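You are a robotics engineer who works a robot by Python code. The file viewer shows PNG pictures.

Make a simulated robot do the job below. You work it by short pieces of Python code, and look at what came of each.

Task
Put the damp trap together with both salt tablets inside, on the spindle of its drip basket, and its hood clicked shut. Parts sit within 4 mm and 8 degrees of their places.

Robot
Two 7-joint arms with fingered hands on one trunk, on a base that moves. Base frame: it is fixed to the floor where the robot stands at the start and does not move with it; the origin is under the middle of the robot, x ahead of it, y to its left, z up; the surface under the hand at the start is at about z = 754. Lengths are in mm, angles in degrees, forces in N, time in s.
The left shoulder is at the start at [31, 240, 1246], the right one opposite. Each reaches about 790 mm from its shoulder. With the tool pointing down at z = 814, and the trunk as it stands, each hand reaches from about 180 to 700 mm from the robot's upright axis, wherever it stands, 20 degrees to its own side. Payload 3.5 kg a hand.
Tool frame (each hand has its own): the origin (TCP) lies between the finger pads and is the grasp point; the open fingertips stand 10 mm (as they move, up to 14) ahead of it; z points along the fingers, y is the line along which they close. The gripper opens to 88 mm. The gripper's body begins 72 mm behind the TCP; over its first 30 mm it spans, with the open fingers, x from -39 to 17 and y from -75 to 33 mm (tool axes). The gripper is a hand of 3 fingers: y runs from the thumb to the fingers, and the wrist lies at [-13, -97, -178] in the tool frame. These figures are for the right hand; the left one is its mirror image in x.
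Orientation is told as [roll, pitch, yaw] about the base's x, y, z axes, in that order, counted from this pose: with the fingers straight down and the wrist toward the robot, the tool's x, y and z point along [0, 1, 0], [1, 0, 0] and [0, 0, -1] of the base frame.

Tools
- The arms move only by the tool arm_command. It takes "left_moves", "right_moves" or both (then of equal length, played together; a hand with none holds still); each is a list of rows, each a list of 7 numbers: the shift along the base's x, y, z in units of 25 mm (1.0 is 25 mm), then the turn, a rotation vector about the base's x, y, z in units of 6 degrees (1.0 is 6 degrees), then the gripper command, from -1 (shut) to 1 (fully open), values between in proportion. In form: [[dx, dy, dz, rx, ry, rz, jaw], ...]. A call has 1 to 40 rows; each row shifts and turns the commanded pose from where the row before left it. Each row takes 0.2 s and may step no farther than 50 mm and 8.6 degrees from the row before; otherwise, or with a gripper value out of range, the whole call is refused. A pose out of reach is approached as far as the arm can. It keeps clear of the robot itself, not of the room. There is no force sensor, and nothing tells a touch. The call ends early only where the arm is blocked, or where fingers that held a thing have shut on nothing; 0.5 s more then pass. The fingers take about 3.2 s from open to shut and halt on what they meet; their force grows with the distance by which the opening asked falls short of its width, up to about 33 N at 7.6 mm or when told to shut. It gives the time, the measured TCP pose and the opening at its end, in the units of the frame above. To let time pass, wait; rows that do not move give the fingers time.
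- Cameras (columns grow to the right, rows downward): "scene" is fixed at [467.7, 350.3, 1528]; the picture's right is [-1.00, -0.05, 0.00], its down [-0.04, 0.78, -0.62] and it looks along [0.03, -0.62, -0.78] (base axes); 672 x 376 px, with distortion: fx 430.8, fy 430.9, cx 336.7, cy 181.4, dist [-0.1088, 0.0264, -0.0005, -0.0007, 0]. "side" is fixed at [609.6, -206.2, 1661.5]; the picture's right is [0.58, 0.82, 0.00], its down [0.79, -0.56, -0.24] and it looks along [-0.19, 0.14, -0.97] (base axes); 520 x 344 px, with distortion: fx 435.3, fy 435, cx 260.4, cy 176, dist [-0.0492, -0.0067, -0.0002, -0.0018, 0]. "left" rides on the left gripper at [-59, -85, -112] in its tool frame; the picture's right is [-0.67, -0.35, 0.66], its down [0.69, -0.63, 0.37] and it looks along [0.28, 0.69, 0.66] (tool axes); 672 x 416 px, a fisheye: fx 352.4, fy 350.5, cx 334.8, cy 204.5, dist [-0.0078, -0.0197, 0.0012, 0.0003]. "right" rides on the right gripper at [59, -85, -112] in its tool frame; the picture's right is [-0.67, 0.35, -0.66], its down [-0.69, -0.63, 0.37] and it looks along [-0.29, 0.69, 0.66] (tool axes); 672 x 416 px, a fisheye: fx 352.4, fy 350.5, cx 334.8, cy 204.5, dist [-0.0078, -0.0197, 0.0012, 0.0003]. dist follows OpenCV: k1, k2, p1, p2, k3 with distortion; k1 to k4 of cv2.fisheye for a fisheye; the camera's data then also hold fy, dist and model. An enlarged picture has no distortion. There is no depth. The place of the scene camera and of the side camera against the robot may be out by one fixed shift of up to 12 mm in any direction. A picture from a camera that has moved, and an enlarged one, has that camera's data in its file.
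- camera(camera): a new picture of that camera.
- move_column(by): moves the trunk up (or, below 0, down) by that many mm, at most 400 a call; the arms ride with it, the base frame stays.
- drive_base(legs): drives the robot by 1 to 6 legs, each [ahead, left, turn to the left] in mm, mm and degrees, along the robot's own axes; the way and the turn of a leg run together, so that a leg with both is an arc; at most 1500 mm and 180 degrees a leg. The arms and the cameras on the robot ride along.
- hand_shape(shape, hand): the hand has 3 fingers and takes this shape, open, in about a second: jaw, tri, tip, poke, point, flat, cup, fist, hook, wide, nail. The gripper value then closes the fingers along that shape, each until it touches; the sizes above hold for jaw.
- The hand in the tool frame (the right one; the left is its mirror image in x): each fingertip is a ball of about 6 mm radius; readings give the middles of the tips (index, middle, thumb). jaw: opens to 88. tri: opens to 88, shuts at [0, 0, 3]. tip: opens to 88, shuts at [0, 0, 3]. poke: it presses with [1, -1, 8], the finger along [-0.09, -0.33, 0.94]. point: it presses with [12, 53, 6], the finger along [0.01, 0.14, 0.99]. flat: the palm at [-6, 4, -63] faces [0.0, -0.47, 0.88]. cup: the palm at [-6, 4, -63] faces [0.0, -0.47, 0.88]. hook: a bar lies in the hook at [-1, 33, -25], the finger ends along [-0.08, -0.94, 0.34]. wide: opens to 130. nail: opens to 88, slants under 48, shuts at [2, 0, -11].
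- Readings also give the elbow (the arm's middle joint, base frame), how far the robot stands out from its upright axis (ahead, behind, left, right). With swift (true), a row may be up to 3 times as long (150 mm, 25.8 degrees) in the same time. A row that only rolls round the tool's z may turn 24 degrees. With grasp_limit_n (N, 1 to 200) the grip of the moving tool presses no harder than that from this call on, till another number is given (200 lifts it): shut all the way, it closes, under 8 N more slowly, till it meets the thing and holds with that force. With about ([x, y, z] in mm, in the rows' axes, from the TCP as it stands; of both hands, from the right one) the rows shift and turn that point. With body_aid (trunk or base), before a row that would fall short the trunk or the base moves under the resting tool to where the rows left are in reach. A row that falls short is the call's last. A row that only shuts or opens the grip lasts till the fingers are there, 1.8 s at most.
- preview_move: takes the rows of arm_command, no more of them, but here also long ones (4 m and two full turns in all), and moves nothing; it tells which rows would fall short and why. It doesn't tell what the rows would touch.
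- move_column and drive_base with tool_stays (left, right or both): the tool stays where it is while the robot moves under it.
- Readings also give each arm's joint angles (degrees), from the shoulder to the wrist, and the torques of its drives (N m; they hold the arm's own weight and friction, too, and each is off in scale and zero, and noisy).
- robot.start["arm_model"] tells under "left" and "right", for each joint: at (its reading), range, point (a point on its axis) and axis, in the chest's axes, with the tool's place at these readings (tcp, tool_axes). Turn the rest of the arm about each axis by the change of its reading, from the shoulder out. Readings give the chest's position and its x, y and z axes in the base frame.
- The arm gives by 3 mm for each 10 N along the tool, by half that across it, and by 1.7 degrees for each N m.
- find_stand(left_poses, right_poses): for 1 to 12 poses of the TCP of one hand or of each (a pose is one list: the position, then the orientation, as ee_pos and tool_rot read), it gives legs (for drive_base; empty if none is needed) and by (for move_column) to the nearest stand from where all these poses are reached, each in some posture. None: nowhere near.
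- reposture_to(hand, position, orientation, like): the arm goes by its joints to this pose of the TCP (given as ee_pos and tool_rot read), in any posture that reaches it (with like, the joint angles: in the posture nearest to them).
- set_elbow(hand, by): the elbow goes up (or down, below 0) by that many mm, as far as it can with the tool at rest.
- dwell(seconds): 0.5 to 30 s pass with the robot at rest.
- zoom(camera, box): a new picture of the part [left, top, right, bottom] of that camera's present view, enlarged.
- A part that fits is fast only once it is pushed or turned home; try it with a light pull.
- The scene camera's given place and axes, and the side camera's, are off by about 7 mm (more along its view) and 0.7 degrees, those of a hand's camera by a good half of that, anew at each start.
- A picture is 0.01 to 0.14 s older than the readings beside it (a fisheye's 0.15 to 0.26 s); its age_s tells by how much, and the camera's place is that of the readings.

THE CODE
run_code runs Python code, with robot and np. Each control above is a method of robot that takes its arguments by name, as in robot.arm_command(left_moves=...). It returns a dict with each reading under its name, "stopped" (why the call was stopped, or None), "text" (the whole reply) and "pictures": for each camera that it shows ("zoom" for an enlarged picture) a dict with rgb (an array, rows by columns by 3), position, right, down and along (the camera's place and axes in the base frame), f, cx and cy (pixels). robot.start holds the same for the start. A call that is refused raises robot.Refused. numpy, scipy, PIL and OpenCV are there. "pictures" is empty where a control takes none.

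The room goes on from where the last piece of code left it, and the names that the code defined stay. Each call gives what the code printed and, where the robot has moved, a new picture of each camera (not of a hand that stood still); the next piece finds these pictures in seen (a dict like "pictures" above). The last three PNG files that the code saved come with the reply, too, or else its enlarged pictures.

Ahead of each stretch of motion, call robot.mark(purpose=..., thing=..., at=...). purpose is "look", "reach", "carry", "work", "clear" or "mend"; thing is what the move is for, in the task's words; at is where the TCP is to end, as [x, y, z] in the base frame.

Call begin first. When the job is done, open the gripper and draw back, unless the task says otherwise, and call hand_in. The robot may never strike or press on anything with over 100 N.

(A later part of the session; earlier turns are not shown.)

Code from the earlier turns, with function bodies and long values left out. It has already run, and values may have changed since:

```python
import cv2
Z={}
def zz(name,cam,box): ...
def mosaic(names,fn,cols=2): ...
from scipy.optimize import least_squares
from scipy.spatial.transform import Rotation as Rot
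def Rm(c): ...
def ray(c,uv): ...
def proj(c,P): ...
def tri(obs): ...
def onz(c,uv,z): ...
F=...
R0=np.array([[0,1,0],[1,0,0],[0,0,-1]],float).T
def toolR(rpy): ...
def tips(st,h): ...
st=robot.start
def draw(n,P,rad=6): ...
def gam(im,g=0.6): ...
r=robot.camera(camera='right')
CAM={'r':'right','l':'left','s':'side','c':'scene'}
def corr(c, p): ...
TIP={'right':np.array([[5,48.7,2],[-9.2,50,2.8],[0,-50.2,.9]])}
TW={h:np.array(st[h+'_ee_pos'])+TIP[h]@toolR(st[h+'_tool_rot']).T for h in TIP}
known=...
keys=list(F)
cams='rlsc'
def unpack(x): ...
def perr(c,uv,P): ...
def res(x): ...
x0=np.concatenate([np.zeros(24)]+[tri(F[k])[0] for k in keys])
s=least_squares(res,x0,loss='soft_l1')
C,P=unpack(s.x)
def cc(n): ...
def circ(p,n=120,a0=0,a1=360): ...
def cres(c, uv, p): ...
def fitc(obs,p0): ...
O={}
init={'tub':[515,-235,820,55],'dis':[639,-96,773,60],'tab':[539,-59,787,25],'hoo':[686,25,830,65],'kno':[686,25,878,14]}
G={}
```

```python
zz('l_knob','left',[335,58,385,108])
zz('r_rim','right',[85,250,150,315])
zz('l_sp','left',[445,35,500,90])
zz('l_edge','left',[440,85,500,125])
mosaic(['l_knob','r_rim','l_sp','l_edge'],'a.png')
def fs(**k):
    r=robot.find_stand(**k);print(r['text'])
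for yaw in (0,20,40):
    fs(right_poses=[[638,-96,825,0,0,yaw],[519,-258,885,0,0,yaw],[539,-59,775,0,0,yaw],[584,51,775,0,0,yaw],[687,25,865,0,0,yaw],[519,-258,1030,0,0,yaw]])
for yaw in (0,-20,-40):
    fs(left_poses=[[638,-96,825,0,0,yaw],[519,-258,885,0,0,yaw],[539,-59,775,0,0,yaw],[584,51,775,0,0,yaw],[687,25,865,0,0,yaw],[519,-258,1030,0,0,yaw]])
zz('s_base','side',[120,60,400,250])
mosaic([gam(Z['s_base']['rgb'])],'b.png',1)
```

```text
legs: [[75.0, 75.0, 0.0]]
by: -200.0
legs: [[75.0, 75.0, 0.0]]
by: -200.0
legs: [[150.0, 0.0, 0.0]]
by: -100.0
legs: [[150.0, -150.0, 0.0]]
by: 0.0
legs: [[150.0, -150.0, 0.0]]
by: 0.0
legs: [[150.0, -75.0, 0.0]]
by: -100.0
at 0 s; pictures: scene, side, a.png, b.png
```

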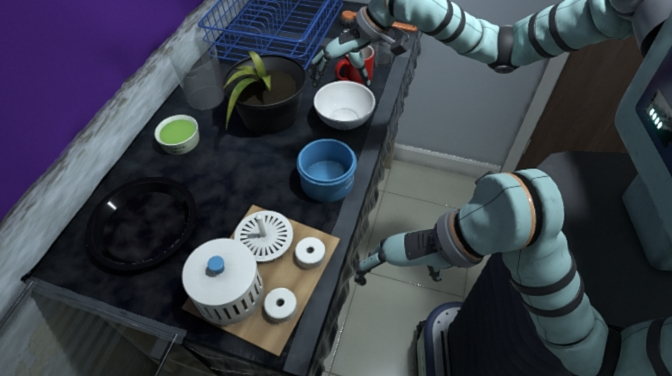

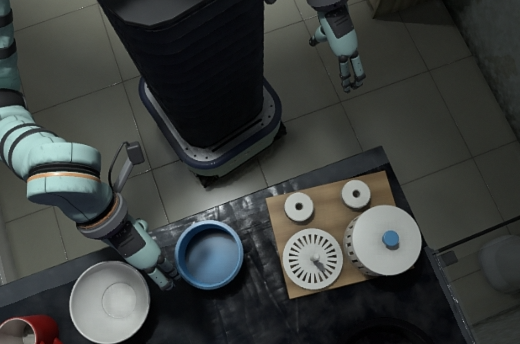

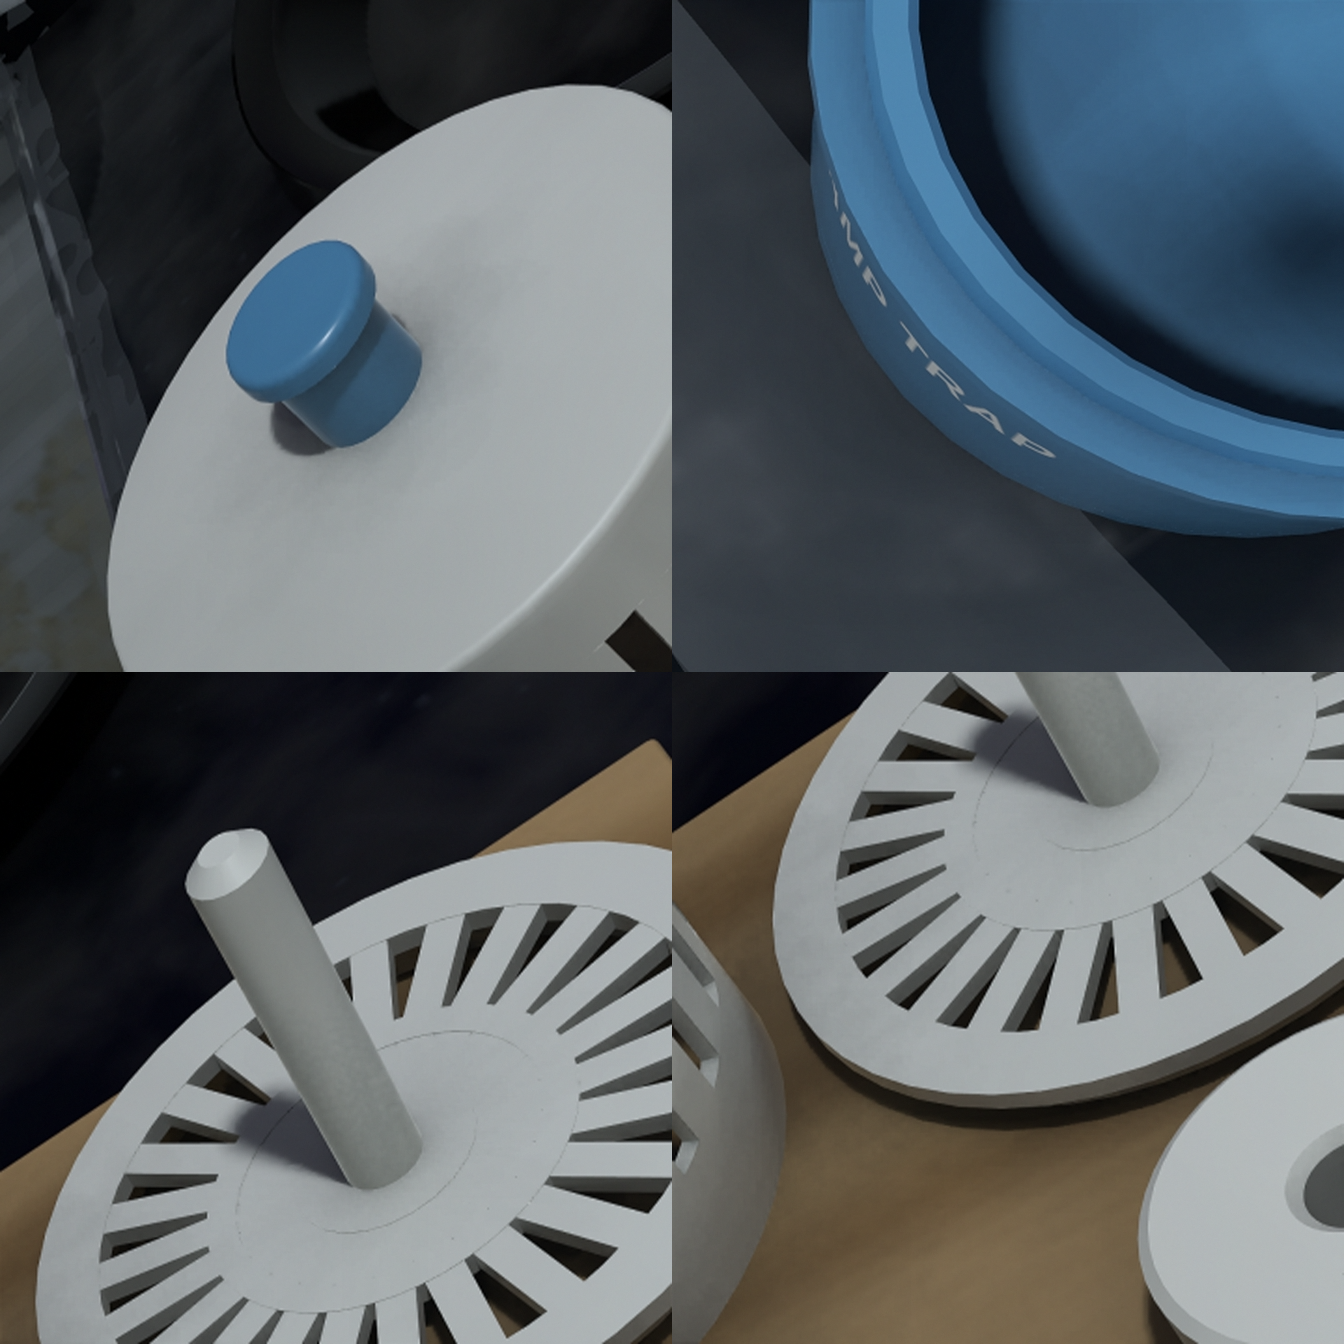

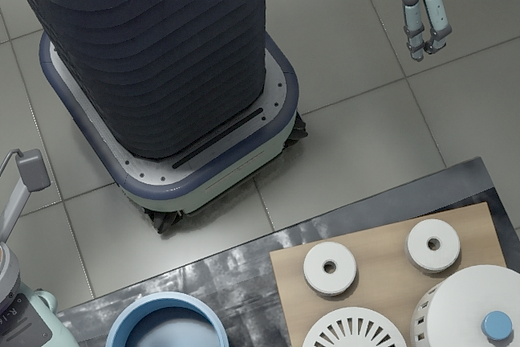

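```python
for uv in [(478,157),(250,240),(62,311)]: print('edge',onz(cc('s_base'),uv,754))
for uv in [(163,234),(305,140)]: print('wheel',onz(cc('s_base'),uv,50))
for uv in [(160,198),(298,100),(240,168)]: print('base',onz(cc('s_base'),uv,200))
zz('s_far','side',[0,200,260,344])
AM=robot.start['arm_model']
def fk(h,q):
    m=AM[h];p=np.array(m['tcp']);R=np.array(m['tool_axes']).T;pts=np.array(m['point'],float).copy()
    for j in range(6,-1,-1):
        a=np.array(m['axis'][j]);a=a/np.linalg.norm(a);o=np.array(m['point'][j])
        Q=Rot.from_rotvec(a*np.radians(q[j]-m['at'][j])).as_matrix()
        p=o+Q@(p-o);R=Q@R;pts[j+1:]=o+(pts[j+1:]-o)@Q.T
    return p,R,pts
CA=np.array(st['chest axes']).T;CP=np.array(st['chest position'])
def ik(h,pos,rpy,cp,q0,ca=CA):
    m=AM[h];rg=np.array(m['range']);Rt=toolR(rpy)
    def f(q):
        p,R,_=fk(h,q)
        return np.r_[cp+ca@p-pos,np.degrees(Rot.from_matrix(ca@R@Rt.T).as_rotvec())*3,0.01*(q-q0)]
    s=least_squares(f,np.clip(q0,rg[:,0]+1,rg[:,1]-1),bounds=(rg[:,0],rg[:,1]))
    return s.x,np.linalg.norm(s.fun[:6]),cp+fk(h,s.x)[2]@ca.T
for d in ([110,40,-100],[130,60,-60],[140,60,0]):
    print(d)
    q=np.array(AM['right']['at'])
    for p in [[638,-96,825,20],[519,-258,885,20],[539,-59,775,20],[584,51,775,30],[687,25,865,30],[687,25,980,30],[519,-258,1030,20]]:
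        q,e,pts=ik('right',np.array(p[:3]),[0,0,p[3]],CP+d,q);print(p,q.round(0),round(e,1),pts[3].round(0))
```

```text
edge [530.13 168.   754.  ]
edge [ 457.9  -112.03  754.  ]
edge [ 403.43 -334.39  754.  ]
wheel [ 224.14 -181.78   50.  ]
wheel [225.87 179.61  50.  ]
base [ 198.58 -150.15  200.  ]
base [187.13 180.4  200.  ]
base [236.57   8.48 200.  ]
[110, 40, -100]
[638, -96, 825, 20] [ 32.  20. -20.  96.  51. -93.  40.] 0.0 [ 316. -277.  911.]
[519, -258, 885, 20] [   9.   43.    2.  125.   78. -102.   39.] 0.0 [ 198. -404.  931.]
[539, -59, 775, 20] [ 16.  17. -29. 111.  39. -92.  47.] 0.0 [ 235. -272.  869.]
[584, 51, 775, 30] [ 31.   7. -35.  91.  37. -86.  41.] 0.0 [ 304. -203.  891.]
[687, 25, 865, 30] [ 50.   9. -25.  76.  51. -89.  34.] 0.0 [ 385. -194.  961.]
[687, 25, 980, 30] [  60.   10.  -19.   81.   63. -109.   45.] 0.0 [ 417. -187. 1009.]
[519, -258, 1030, 20] [  27.   58.    6.  128.  108. -121.   62.] 0.0 [ 267. -445. 1021.]
[130, 60, -60]
[638, -96, 825, 20] [ 25.  22. -21.  97.  48. -85.  36.] 0.0 [ 305. -273.  937.]
[519, -258, 885, 20] [  0.  44.   2. 124.  74. -91.  30.] 0.0 [ 175. -389.  968.]
[539, -59, 775, 20] [  8.  16. -26. 110.  33. -84.  38.] 0.0 [ 212. -252.  897.]
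[584, 51, 775, 30] [ 23.   6. -32.  92.  32. -80.  34.] 0.0 [ 285. -187.  911.]
[687, 25, 865, 30] [ 42.   8. -22.  80.  47. -87.  30.] 0.0 [ 374. -182.  969.]
[687, 25, 980, 30] [  51.    8.  -16.   88.   59. -110.   42.] 0.0 [ 409. -174. 1006.]
[519, -258, 1030, 20] [  17.   51.   13.  130.  104. -122.   55.] 0.0 [ 250. -412. 1014.]
[140, 60, 0]
[638, -96, 825, 20] [ 22.  22. -24.  91.  41. -73.  31.] 0.0 [ 296. -271.  986.]
[519, -258, 885, 20] [ -4.  45.  -5. 119.  64. -75.  24.] 0.0 [ 161. -394. 1032.]
[539, -59, 775, 20] [  4.  15. -27. 101.  26. -70.  32.] 0.0 [ 202. -244.  953.]
[584, 51, 775, 30] [ 19.   4. -33.  83.  25. -67.  28.] 0.0 [ 276. -180.  963.]
[687, 25, 865, 30] [ 37.   6. -24.  75.  40. -76.  24.] 0.0 [ 364. -180. 1011.]
[687, 25, 980, 30] [  43.    6.  -18.   88.   51. -101.   35.] 0.0 [ 390. -173. 1034.]
[519, -258, 1030, 20] [   8.   41.   13.  132.   92. -117.   44.] 0.0 [ 223. -383. 1028.]
at 0 s; pictures: 038_zoom.png
```

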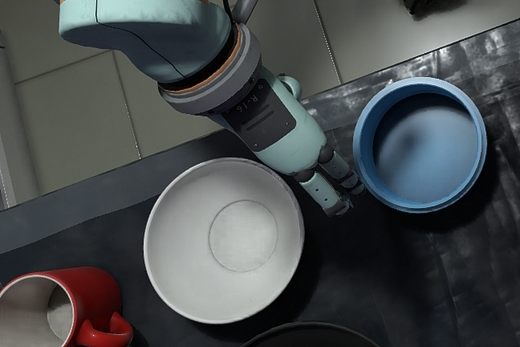

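```python
zz('c_gl','scene',[10,255,300,376]);zz('s_gl','side',[380,190,520,344]);zz('l_gl','left',[200,20,400,260]);zz('c_pl','scene',[190,30,340,150])
mosaic([gam(Z[n]['rgb']) for n in ['c_gl','s_gl','l_gl','c_pl']],'a.png')
print(tri([(cc('c_all'),(175,310)),(cc('s_all'),(443,202))]))
print(tri([(cc('c_all'),(153,320)),(cc('s_all'),(462,213))]))
```

```text
(array([753.2, 105.5, 760.8]), [np.float64(0.5), np.float64(0.5)])
(array([770.3, 113.8, 758.5]), [np.float64(0.8), np.float64(0.8)])
at 0 s; pictures: a.png
```

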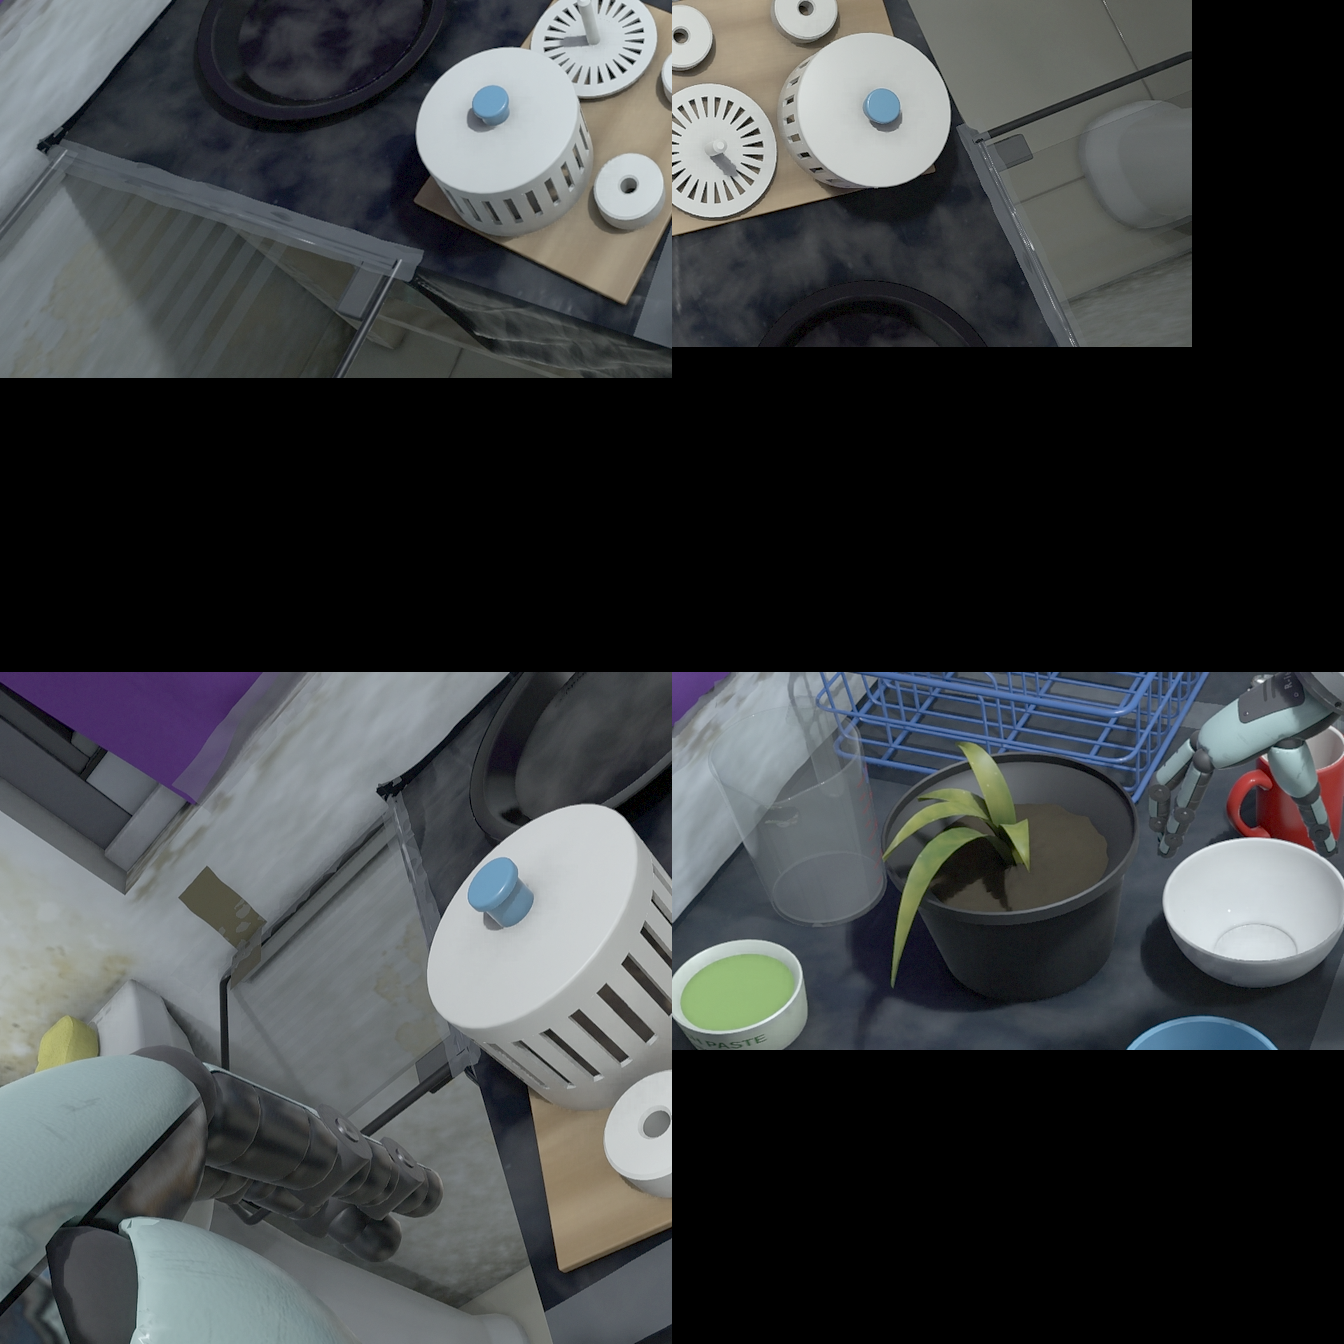

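```python
def show(r,h='right'):
    print('stopped:',r['stopped'],'t',r['time_s'])
    for k in ['ee_pos','tool_rot','width','fingertips','joint angles','joint torques','elbow']: print(' ',k,r[h+'_'+k])
    print('  base',r['robot x, y, heading'],'chest',r['chest position'])
robot.mark(purpose='reach',thing='drip basket',at=[638,-96,825])
cur=robot.drive_base(legs=[[120,80,0]]);print(cur['text'])
```

```text
time_s: 1.9
left_ee_pos: [516.9, 166.3, 993.9]
left_tool_rot: [0.1, 0.2, -0.1]
left_width: 87.6
left_shape: jaw
left_fingertips: [[-4.8, 48.7, 2.6], [9.1, 50.1, 2.6], [0.0, -49.6, 0.4]]
left_joint angles: [17.4, -5.5, -21.9, 128.4, 37.0, -139.6, 71.2]
left_joint torques: [4.84, -3.16, 0.17, 3.12, -0.15, 0.16, 0.01]
left_elbow: [247.6, 272.2, 960.5]
right_ee_pos: [610.8, -232.1, 995.5]
right_tool_rot: [0.1, 0.2, -0.2]
right_width: 87.7
right_shape: jaw
right_fingertips: [[5.2, 48.5, 1.4], [-9.3, 50.0, 3.0], [0.0, -50.9, 1.4]]
right_joint angles: [22.8, 34.4, -0.7, 112.6, 65.6, -111.6, 55.3]
right_joint torques: [8.01, 6.55, 4.26, 3.29, -0.12, 0.15, 0.09]
right_elbow: [281.3, -323.2, 1024.4]
trunk travel left (down, up): [-322.0, 133.0]
robot x, y, heading: [126.6, 81.2, -0.1]
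stands out: [554.0, 256.0, 302.0, 472.0]
chest position: [109.9, 77.3, 1245.9]
chest axes: [[0.9987, -0.0039, -0.0507], [0.0039, 1.0, 0.0006], [0.0507, -0.0008, 0.9987]]
at 2 s; pictures: scene, right, left, side
```

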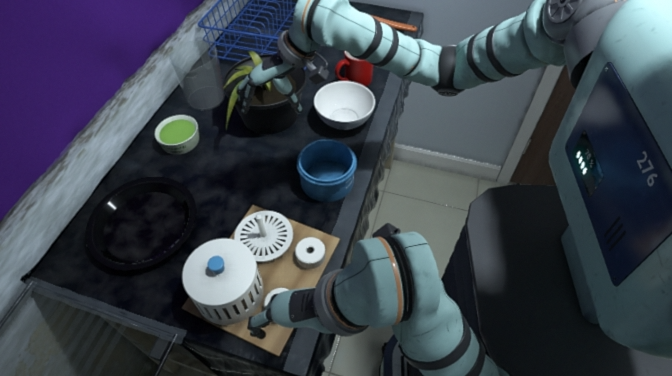

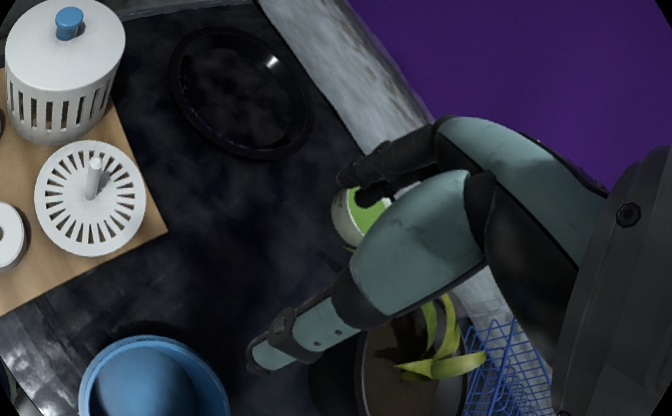

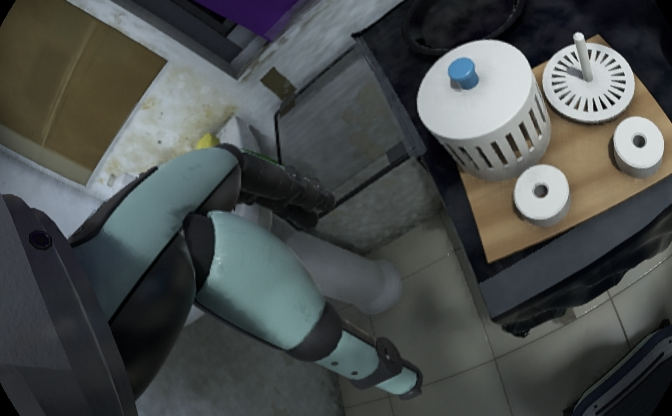

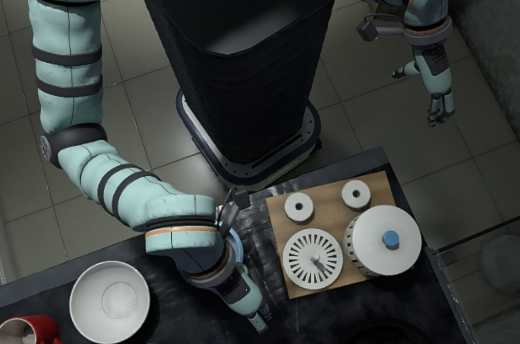

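```python
for n in Z:
    Z[n]['pose']=0
POSE={0:st,1:cur};pid=1
def zz(name,cam,box):
    r=robot.zoom(camera=cam,box=[int(round(b)) for b in box]); Z[name]=r['pictures']['zoom']; Z[name]['pose']=pid; return Z[name]
for h in ('right','left'):
    for s_,p in ((st,st['pictures'][h]),(cur,seen[h])):
        Rt=toolR(s_[h+'_tool_rot'])
        print(h,Rt.T@(p['position']-np.array(s_[h+'_ee_pos'])),(Rm(p)@Rt).round(4).tolist())
zz('r1_bas','right',[28,132,155,264]);zz('r1_tub','right',[70,325,240,416]);zz('r1_hood','right',[0,0,135,150])
zz('l1_bas','left',[535,25,642,130]);zz('l1_tabB','left',[505,157,578,232]);zz('l1_tabA','left',[605,110,672,182]);zz('l1_hood','left',[410,35,560,185])
def ov(n,cs,g=1.0):
    im=gam(Z[n]['rgb'],g).copy();c=cc(n)
    for p in cs:
        for u in proj(c,circ(p,72)): cv2.circle(im,(int(round(u[0])),int(round(u[1]))),1,(255,0,0),-1)
    return im
G['sp_top']=np.array([638,-96.5,841.5,3]);G['tabB']=np.array([583.8,50.8,786,28.7]);G['tabB_hole']=np.array([583.8,50.8,786,7.15])
mosaic([ov('r1_bas',[G['disc'],G['sp_top']]),ov('r1_tub',[G['tub_in'],G['tub_fl']]),ov('r1_hood',[G['hood_top'],G['knob'],G['hood_bot']]),ov('l1_bas',[G['disc'],G['sp_top']])],'a.png')
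```

```text
right [  57.2  -85.8 -112.8] [[-0.6691, 0.35, -0.6556], [-0.686, -0.6303, 0.3635], [-0.286, 0.693, 0.6617]]
right [  58.    -85.69 -112.2 ] [[-0.6694, 0.3472, -0.6568], [-0.685, -0.6304, 0.3651], [-0.2872, 0.6943, 0.6599]]
left [ -59.65  -87.2  -111.15] [[-0.6692, -0.3492, 0.6558], [0.6866, -0.6282, 0.366], [0.2841, 0.6953, 0.6603]]
left [ -58.65  -83.69 -111.31] [[-0.6692, -0.3502, 0.6554], [0.6871, -0.6276, 0.3662], [0.2831, 0.6953, 0.6607]]
at 2 s; pictures: a.png
```

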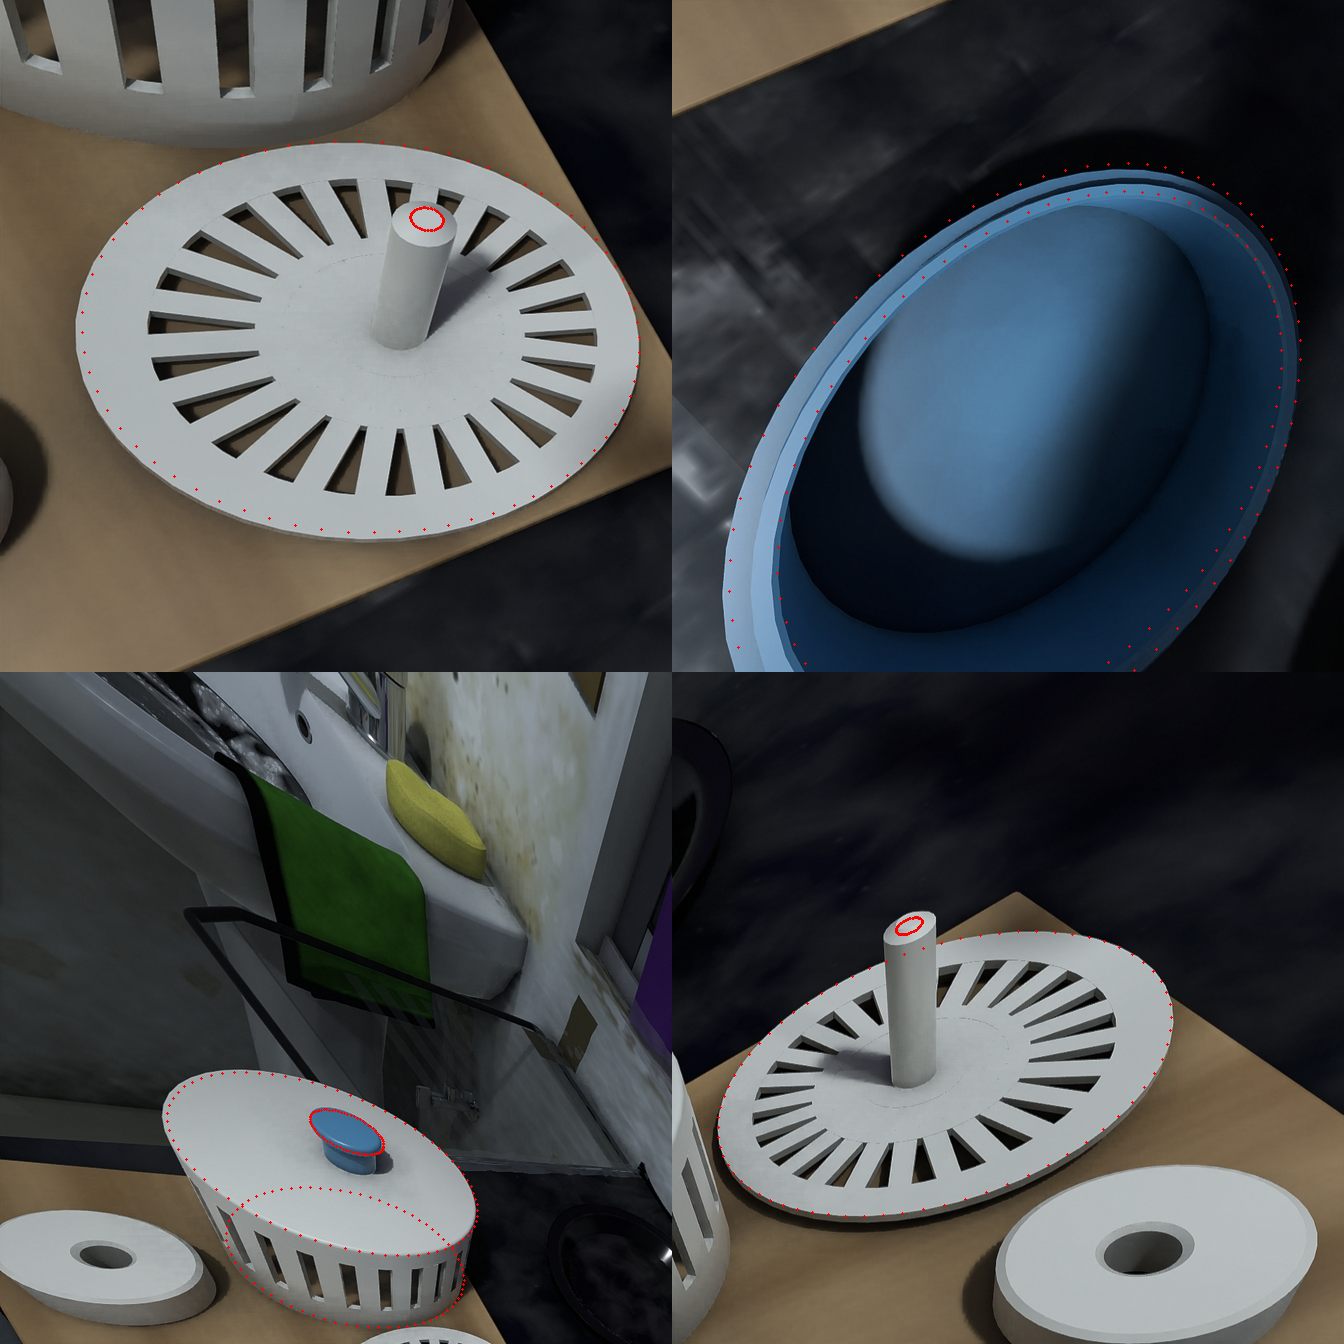

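```python
from scipy.interpolate import BSpline
def jaw(w): return float(np.clip(2*w/88-1,-1,1))
CMD={'p':np.array([611.0,-232.3,995.4]),'R':Rot.from_euler('xyz',[0.1,0.1,-0.2],degrees=True),'j':1.0}
def plan(way,rpy=None,w=None,vmax=35,n=None,rspan=(0,1)):
    pts=np.array([CMD['p']]+[np.array(p,float) for p in way]);k=min(2,len(pts)-1)
    kn=np.r_[[0]*k,np.linspace(0,1,len(pts)-k+1),[1]*k]
    cu=BSpline(kn,pts,k)(np.linspace(0,1,400));sl=np.r_[0,np.cumsum(np.linalg.norm(np.diff(cu,axis=0),axis=1))]
    R1=CMD['R'] if rpy is None else Rot.from_euler('xyz',rpy,degrees=True)
    rv=np.degrees((R1*CMD['R'].inv()).as_rotvec())
    if n is None: n=max(1,int(np.ceil(1.4*sl[-1]/vmax)),int(np.ceil(1.4*np.linalg.norm(rv)/7.5/(rspan[1]-rspan[0]))))
    u=np.linspace(0,1,n+1);e=0.25*u+0.75*(3*u**2-2*u**3)
    Pp=np.stack([np.interp(e*sl[-1],sl,cu[:,i]) for i in range(3)],1)
    er=np.clip((e-rspan[0])/(rspan[1]-rspan[0]),0,1)
    j=CMD['j'] if w is None else jaw(w)
    rows=[[float(x) for x in np.r_[(Pp[i+1]-Pp[i])/25,rv*(er[i+1]-er[i])/6,j]] for i in range(n)]
    return rows,dict(p=pts[-1],R=R1,j=j),Pp
LOG=[]
def run(rows,new,**k):
    global cur,pid
    cur=robot.arm_command(right_moves=rows,**k);CMD.update(new);pid+=1;POSE[pid]=cur
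    LOG.append((pid,CMD['p'].copy(),CMD['R'].as_euler('xyz',degrees=True)))
    show(cur);print('  cmd',CMD['p'],'diff',np.array(cur['right_ee_pos'])-CMD['p'])
def go(way,rpy=None,w=None,vmax=35,n=None,rspan=(0,1),**k):
    rows,new,_=plan(way,rpy,w,vmax,n,rspan);run(rows,new,**k)
def grip(w,n=1,**k):
    run([[0,0,0,0,0,0,jaw(w)]]*n,dict(j=jaw(w)),**k)
rows,new,Pp=plan([[638,-96.5,965],[638,-96.5,858]],[0,0,15],40)
print(Pp);print(robot.preview_move(right_moves=rows)['text'])
robot.mark(purpose='reach',thing='drip basket',at=[638,-96.5,818])
run(rows,new)
```

```text
[[ 611.   -232.3   995.4 ]
 [ 613.17 -221.39  992.78]
 [ 617.04 -201.91  987.08]
 [ 622.   -176.96  977.34]
 [ 627.33 -150.19  962.27]
 [ 632.13 -126.03  941.14]
 [ 635.55 -108.8   915.46]
 [ 637.33  -99.88  889.84]
 [ 637.92  -96.9   869.42]
 [ 638.    -96.5   858.  ]]
every row is in reach
right fingertips at the last pose, as now bent (base frame): [[683.0, -78.0, 858.0], [688.0, -91.0, 857.0], [589.0, -108.0, 859.0]]
stopped: None t 4.9
  ee_pos [636.6, -95.2, 859.4]
  tool_rot [0.1, 0.1, 14.7]
  width 39.7
  fingertips [[4.5, 26.2, 3.4], [-8.6, 26.5, 2.9], [0.2, -27.2, 3.7]]
  joint angles [24.7, 23.1, -22.2, 93.6, 43.6, -80.4, 38.7]
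  joint torques [9.66, 2.84, 3.67, 4.26, -0.13, 0.23, 0.06]
  elbow [292.6, -259.0, 994.9]
  base [126.4, 81.0, -0.1] chest [108.8, 77.9, 1246.5]
  cmd [638.  -96.5 858. ] diff [-1.4  1.3  1.4]
at 5 s; pictures: scene, right, side
```

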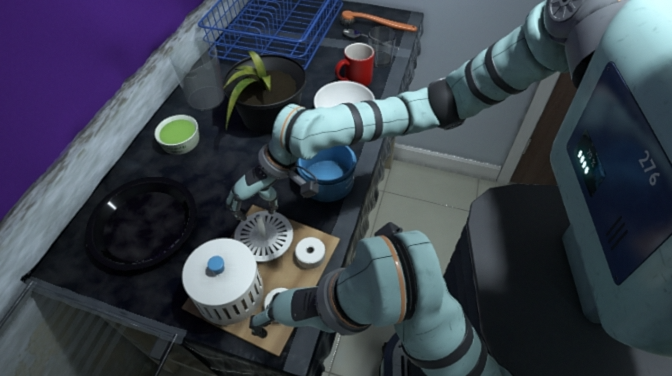

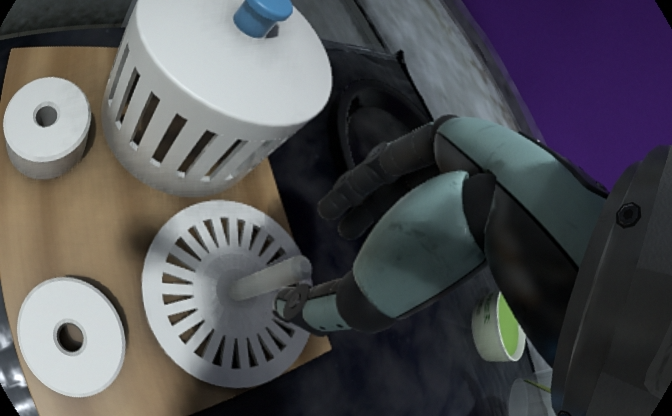

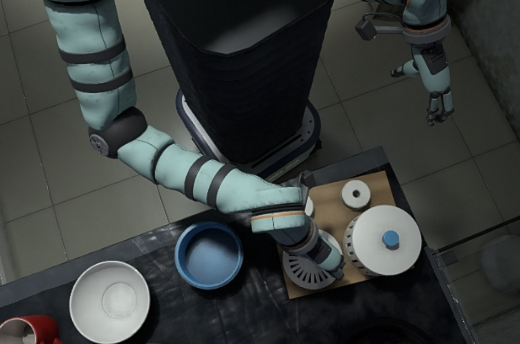

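```python
def camtool(h='right'):
    p=robot.camera(camera=h)['pictures'][h];Rt=toolR(cur[h+'_tool_rot'])
    return p['position']-Rt@np.array([59 if h=='right' else -59,-85,-112])
print(camtool())
zz('r2_bas','right',[135,190,345,395]);zz('r2_tabA','right',[12,270,135,402]);zz('r2_tabB','right',[0,70,100,185]);zz('r2_fi','right',[260,170,420,340])
zz('l2_h','left',[510,0,650,130]);zz('c2_h','scene',[205,150,325,265])
def tipsov(im,n):
    c=cc(n)
    for p in tips(cur,'right'):
        d=(p-c['position'])@c['along'];cv2.circle(im,tuple(int(round(x)) for x in proj(c,p)[0]),int(6*c['f']/d),(0,255,0),1)
    return im
mosaic([ov('r2_bas',[G['disc'],G['sp_top']]),ov('r2_tabA',[G['tabA'],G['tabA_hole']]),ov('r2_tabB',[G['tabB'],G['tabB_hole']]),tipsov(ov('r2_fi',[G['sp_top']],.6),'r2_fi')],'a.png')
mosaic([tipsov(ov(n,[G['sp_top']],.6),n) for n in ['l2_h','c2_h']],'b.png')
```

```text
[636.75 -94.96 858.85]
at 5 s; pictures: a.png, b.png
```

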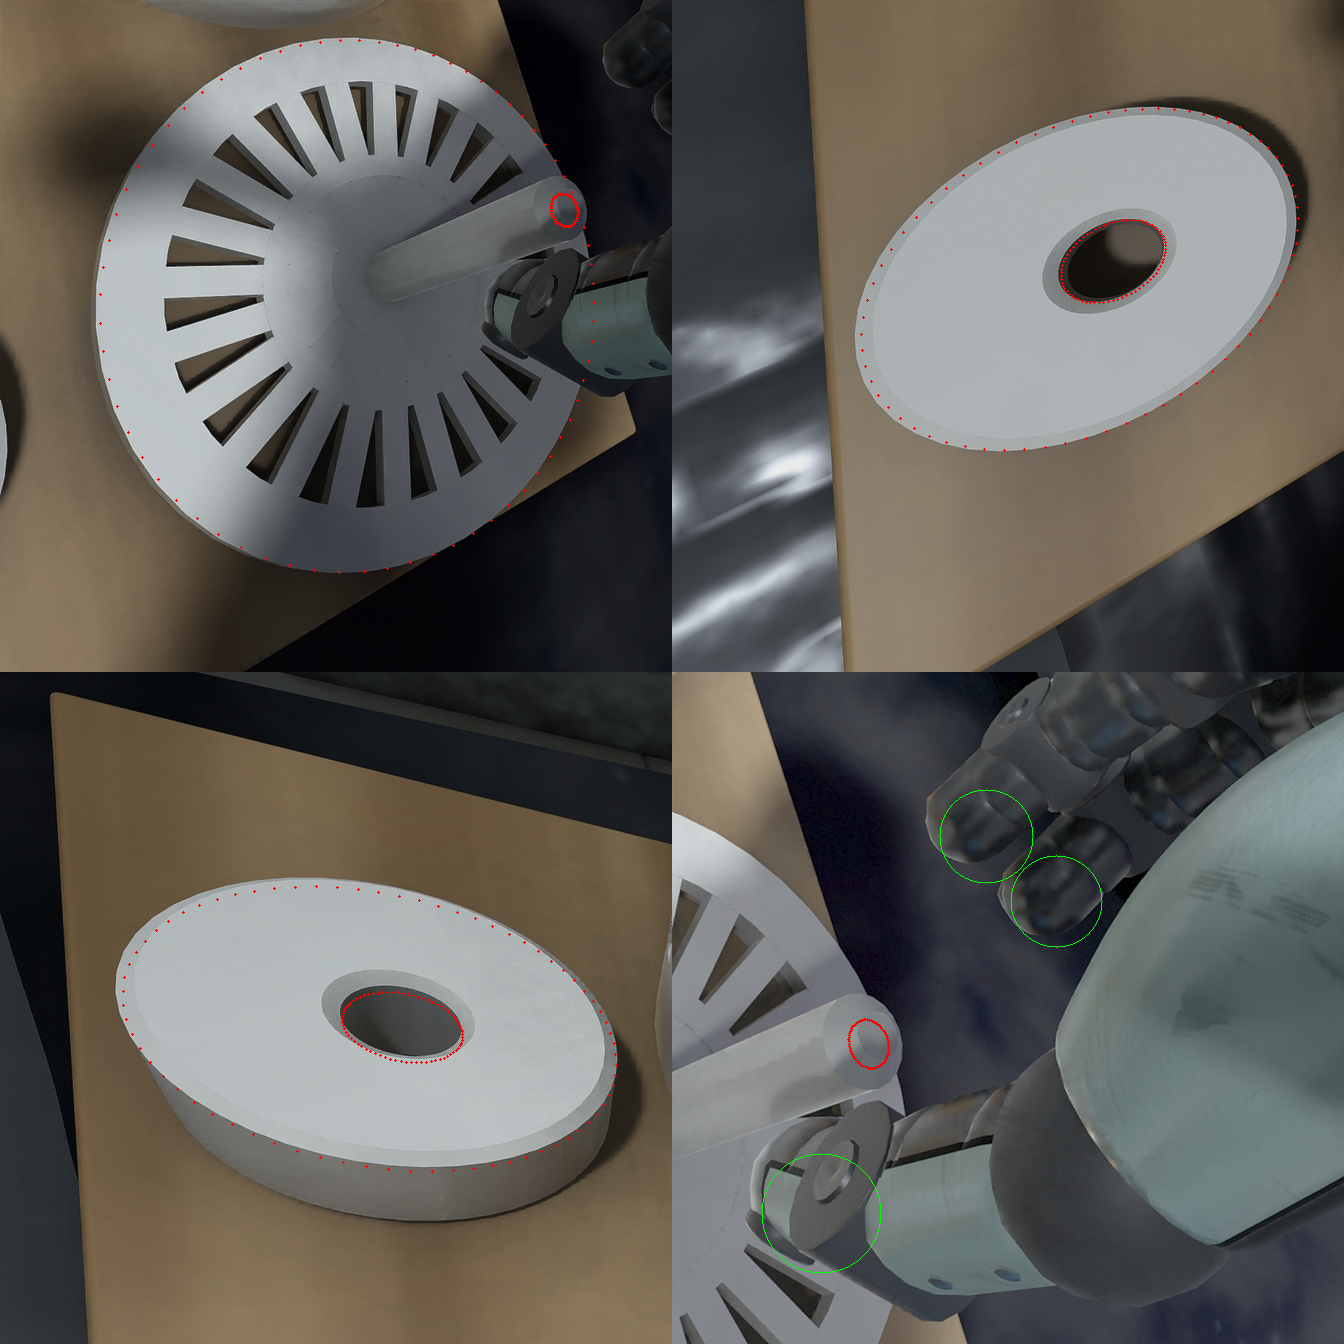

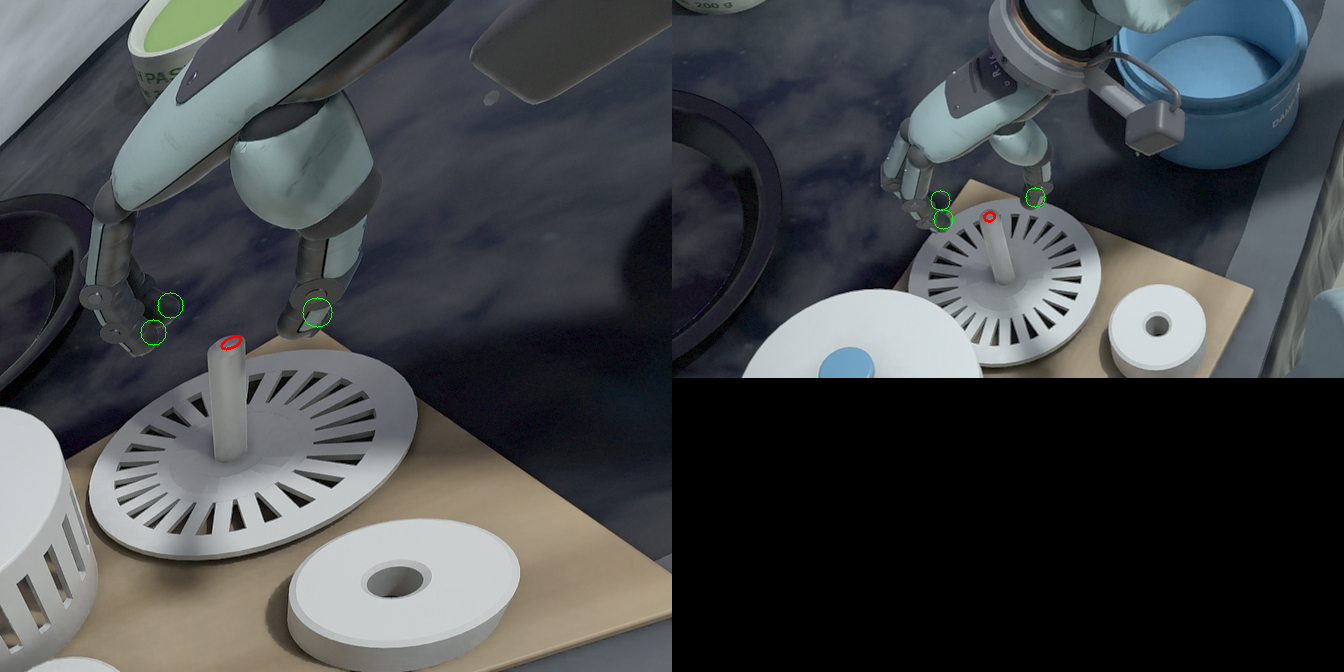

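```python
def rawproj(cam,P):
    c=corr(robot.camera(camera=cam)['pictures'][cam],C[{'right':'r','left':'l','side':'s','scene':'c'}[cam]])
    q=(np.atleast_2d(P)-c['position'])@Rm(c).T
    K=np.array([[c['f'],0,c['cx']],[0,c['fy'],c['cy']],[0,0,1.]])
    if c['model']=='fisheye': u=cv2.fisheye.projectPoints(q[:,None,:].copy(),np.zeros(3),np.zeros(3),K,np.array(c['dist'],float))[0]
    else: u=cv2.projectPoints(q,np.zeros(3),np.zeros(3),K,np.array(c['dist'],float))[0]
    return u.reshape(-1,2),c
def zat(name,P,half):
    cam=CAM[name[0]];u,c=rawproj(cam,P);u=u[0]
    h=half*c['f']/np.linalg.norm(np.array(P)-c['position']);H,W=c['rgb'].shape[:2]
    return zz(name,cam,[max(0,u[0]-h),max(0,u[1]-h),min(W,u[0]+h),min(H,u[1]+h)])
for n in ['l2_f','c2_f','s2_f']: zat(n,[637,-95,855],45)
print(Z['l2_f']['position'],Z['l1_bas']['position'],Z['l2_f']['along'],Z['l1_bas']['along'],cur['left_ee_pos'])
mosaic([tipsov(ov(n,[G['sp_top']],.6),n) for n in ['l2_f','c2_f','s2_f']],'b.png')
```

```text
[ 433.   107.4 1105.4] [ 433.5  107.6 1105.4] [ 0.69  0.28 -0.66] [ 0.69  0.28 -0.66] [516.5, 166.1, 994.0]
at 5 s; pictures: b.png
```

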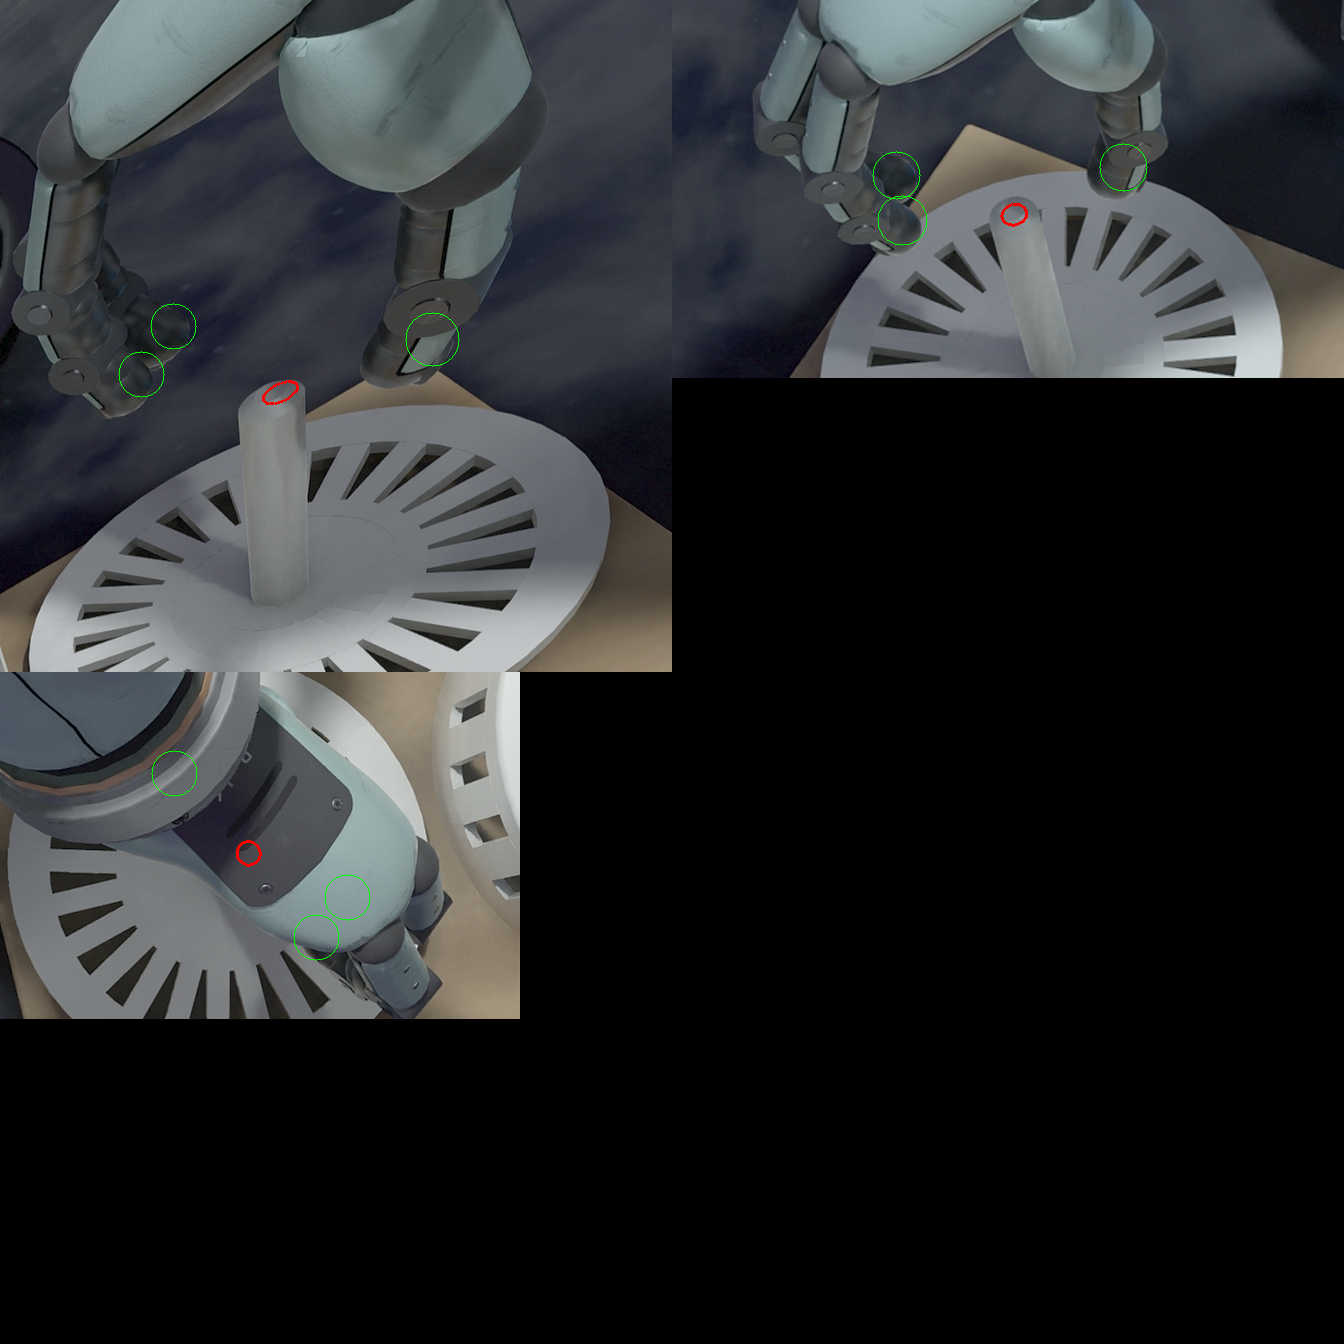

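```python
T={'thumb':[('l2_f',(388,360)),('c2_f',(441,176)),('r2_fi',(136,506))],'index':[('l2_f',(127,390)),('c2_f',(225,229)),('r2_fi',(303,146))],'middle':[('l2_f',(166,336)),('c2_f',(221,179)),('r2_fi',(374,217))],
'sp':[('l2_f',(273,394)),('c2_f',(341,212)),('r2_fi',(202,369))]}
Rt=toolR(cur['right_tool_rot'])
for k,o in T.items():
    p,e=tri([(cc(n),u) for n,u in o]);print(k,p,np.array(e),Rt.T@(p-cur['right_ee_pos']))
print(cur['right_fingertips'])
for k,o in {'knM':[('s2_f',(380,270)),('c2_f',(143,20))],'knI':[('s2_f',(420,195)),('c2_f',(173,70)),('l2_f',(68,150))],'pipM':[('s2_f',(415,325)),('c2_f',(110,128))]}.items():
    p,e=tri([(cc(n),u) for n,u in o]);print(k,p,np.array(e),Rt.T@(p-cur['right_ee_pos']))
```

```text
thumb [613.  -98.4 854.9] [2.1 1.4 1. ] [  2.89 -23.63   4.55]
index [661.9 -81.6 854.8] [0.9 0.7 0.3] [ 6.73 27.93  4.56]
middle [664.8 -95.1 855.8] [0.5 0.7 0.3] [-7.07 27.31  3.54]
sp [638.5 -96.4 841.9] [0.8 0.6 0.3] [-1.67  1.56 17.49]
[[4.5, 26.2, 3.4], [-8.6, 26.5, 2.9], [0.2, -27.2, 3.7]]
knM [670.  -93.9 922.4] [0.6 0.6] [ -7.11  32.53 -63.07]
knI [660.5 -76.7 924.7] [0.5 1.6 1.4] [ 11.94  27.7  -65.33]
pipM [686.4 -89.7 884.4] [1.4 1.4] [ -7.27  49.52 -25.1 ]
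at 5 s; pictures: none, as the robot has not moved
```

```python
robot.mark(purpose='reach',thing='drip basket',at=[637,-96,828])
rows,new,Pp=plan([[638.1,-97.2,827]],w=30,vmax=14)
rows.append([0,0,0,0,0,0,-1]);new['j']=-1
run(rows,new,grasp_limit_n=10)
print(camtool())
zz('r3_bas','right',[110,150,370,416]);zat('l3_f',[637,-95,815],65);zat('c3_f',[637,-95,805],70);zz('r3_fi','right',[260,200,400,340])
mosaic([tipsov(ov(n,[G['sp_top'],G['disc']],.6),n) for n in ['r3_bas','r3_fi','l3_f','c3_f']],'a.png')
```

```text
stopped: None t 8.2
  ee_pos [637.4, -94.7, 828.2]
  tool_rot [0.1, 0.1, 14.7]
  width 4.1
  fingertips [[4.7, 1.3, 2.0], [-9.4, 8.8, 2.7], [-0.2, -9.3, 2.1]]
  joint angles [23.8, 22.5, -23.7, 89.1, 40.4, -73.7, 36.0]
  joint torques [9.02, 3.21, 3.57, 4.29, -0.03, 0.19, 0.05]
  elbow [287.9, -256.9, 991.3]
  base [126.4, 81.0, -0.1] chest [108.7, 77.9, 1246.6]
  cmd [638.1 -97.2 827. ] diff [-0.7  2.5  1.2]
[636.15 -96.46 828.15]
at 8 s; pictures: scene, right, side, a.png
```

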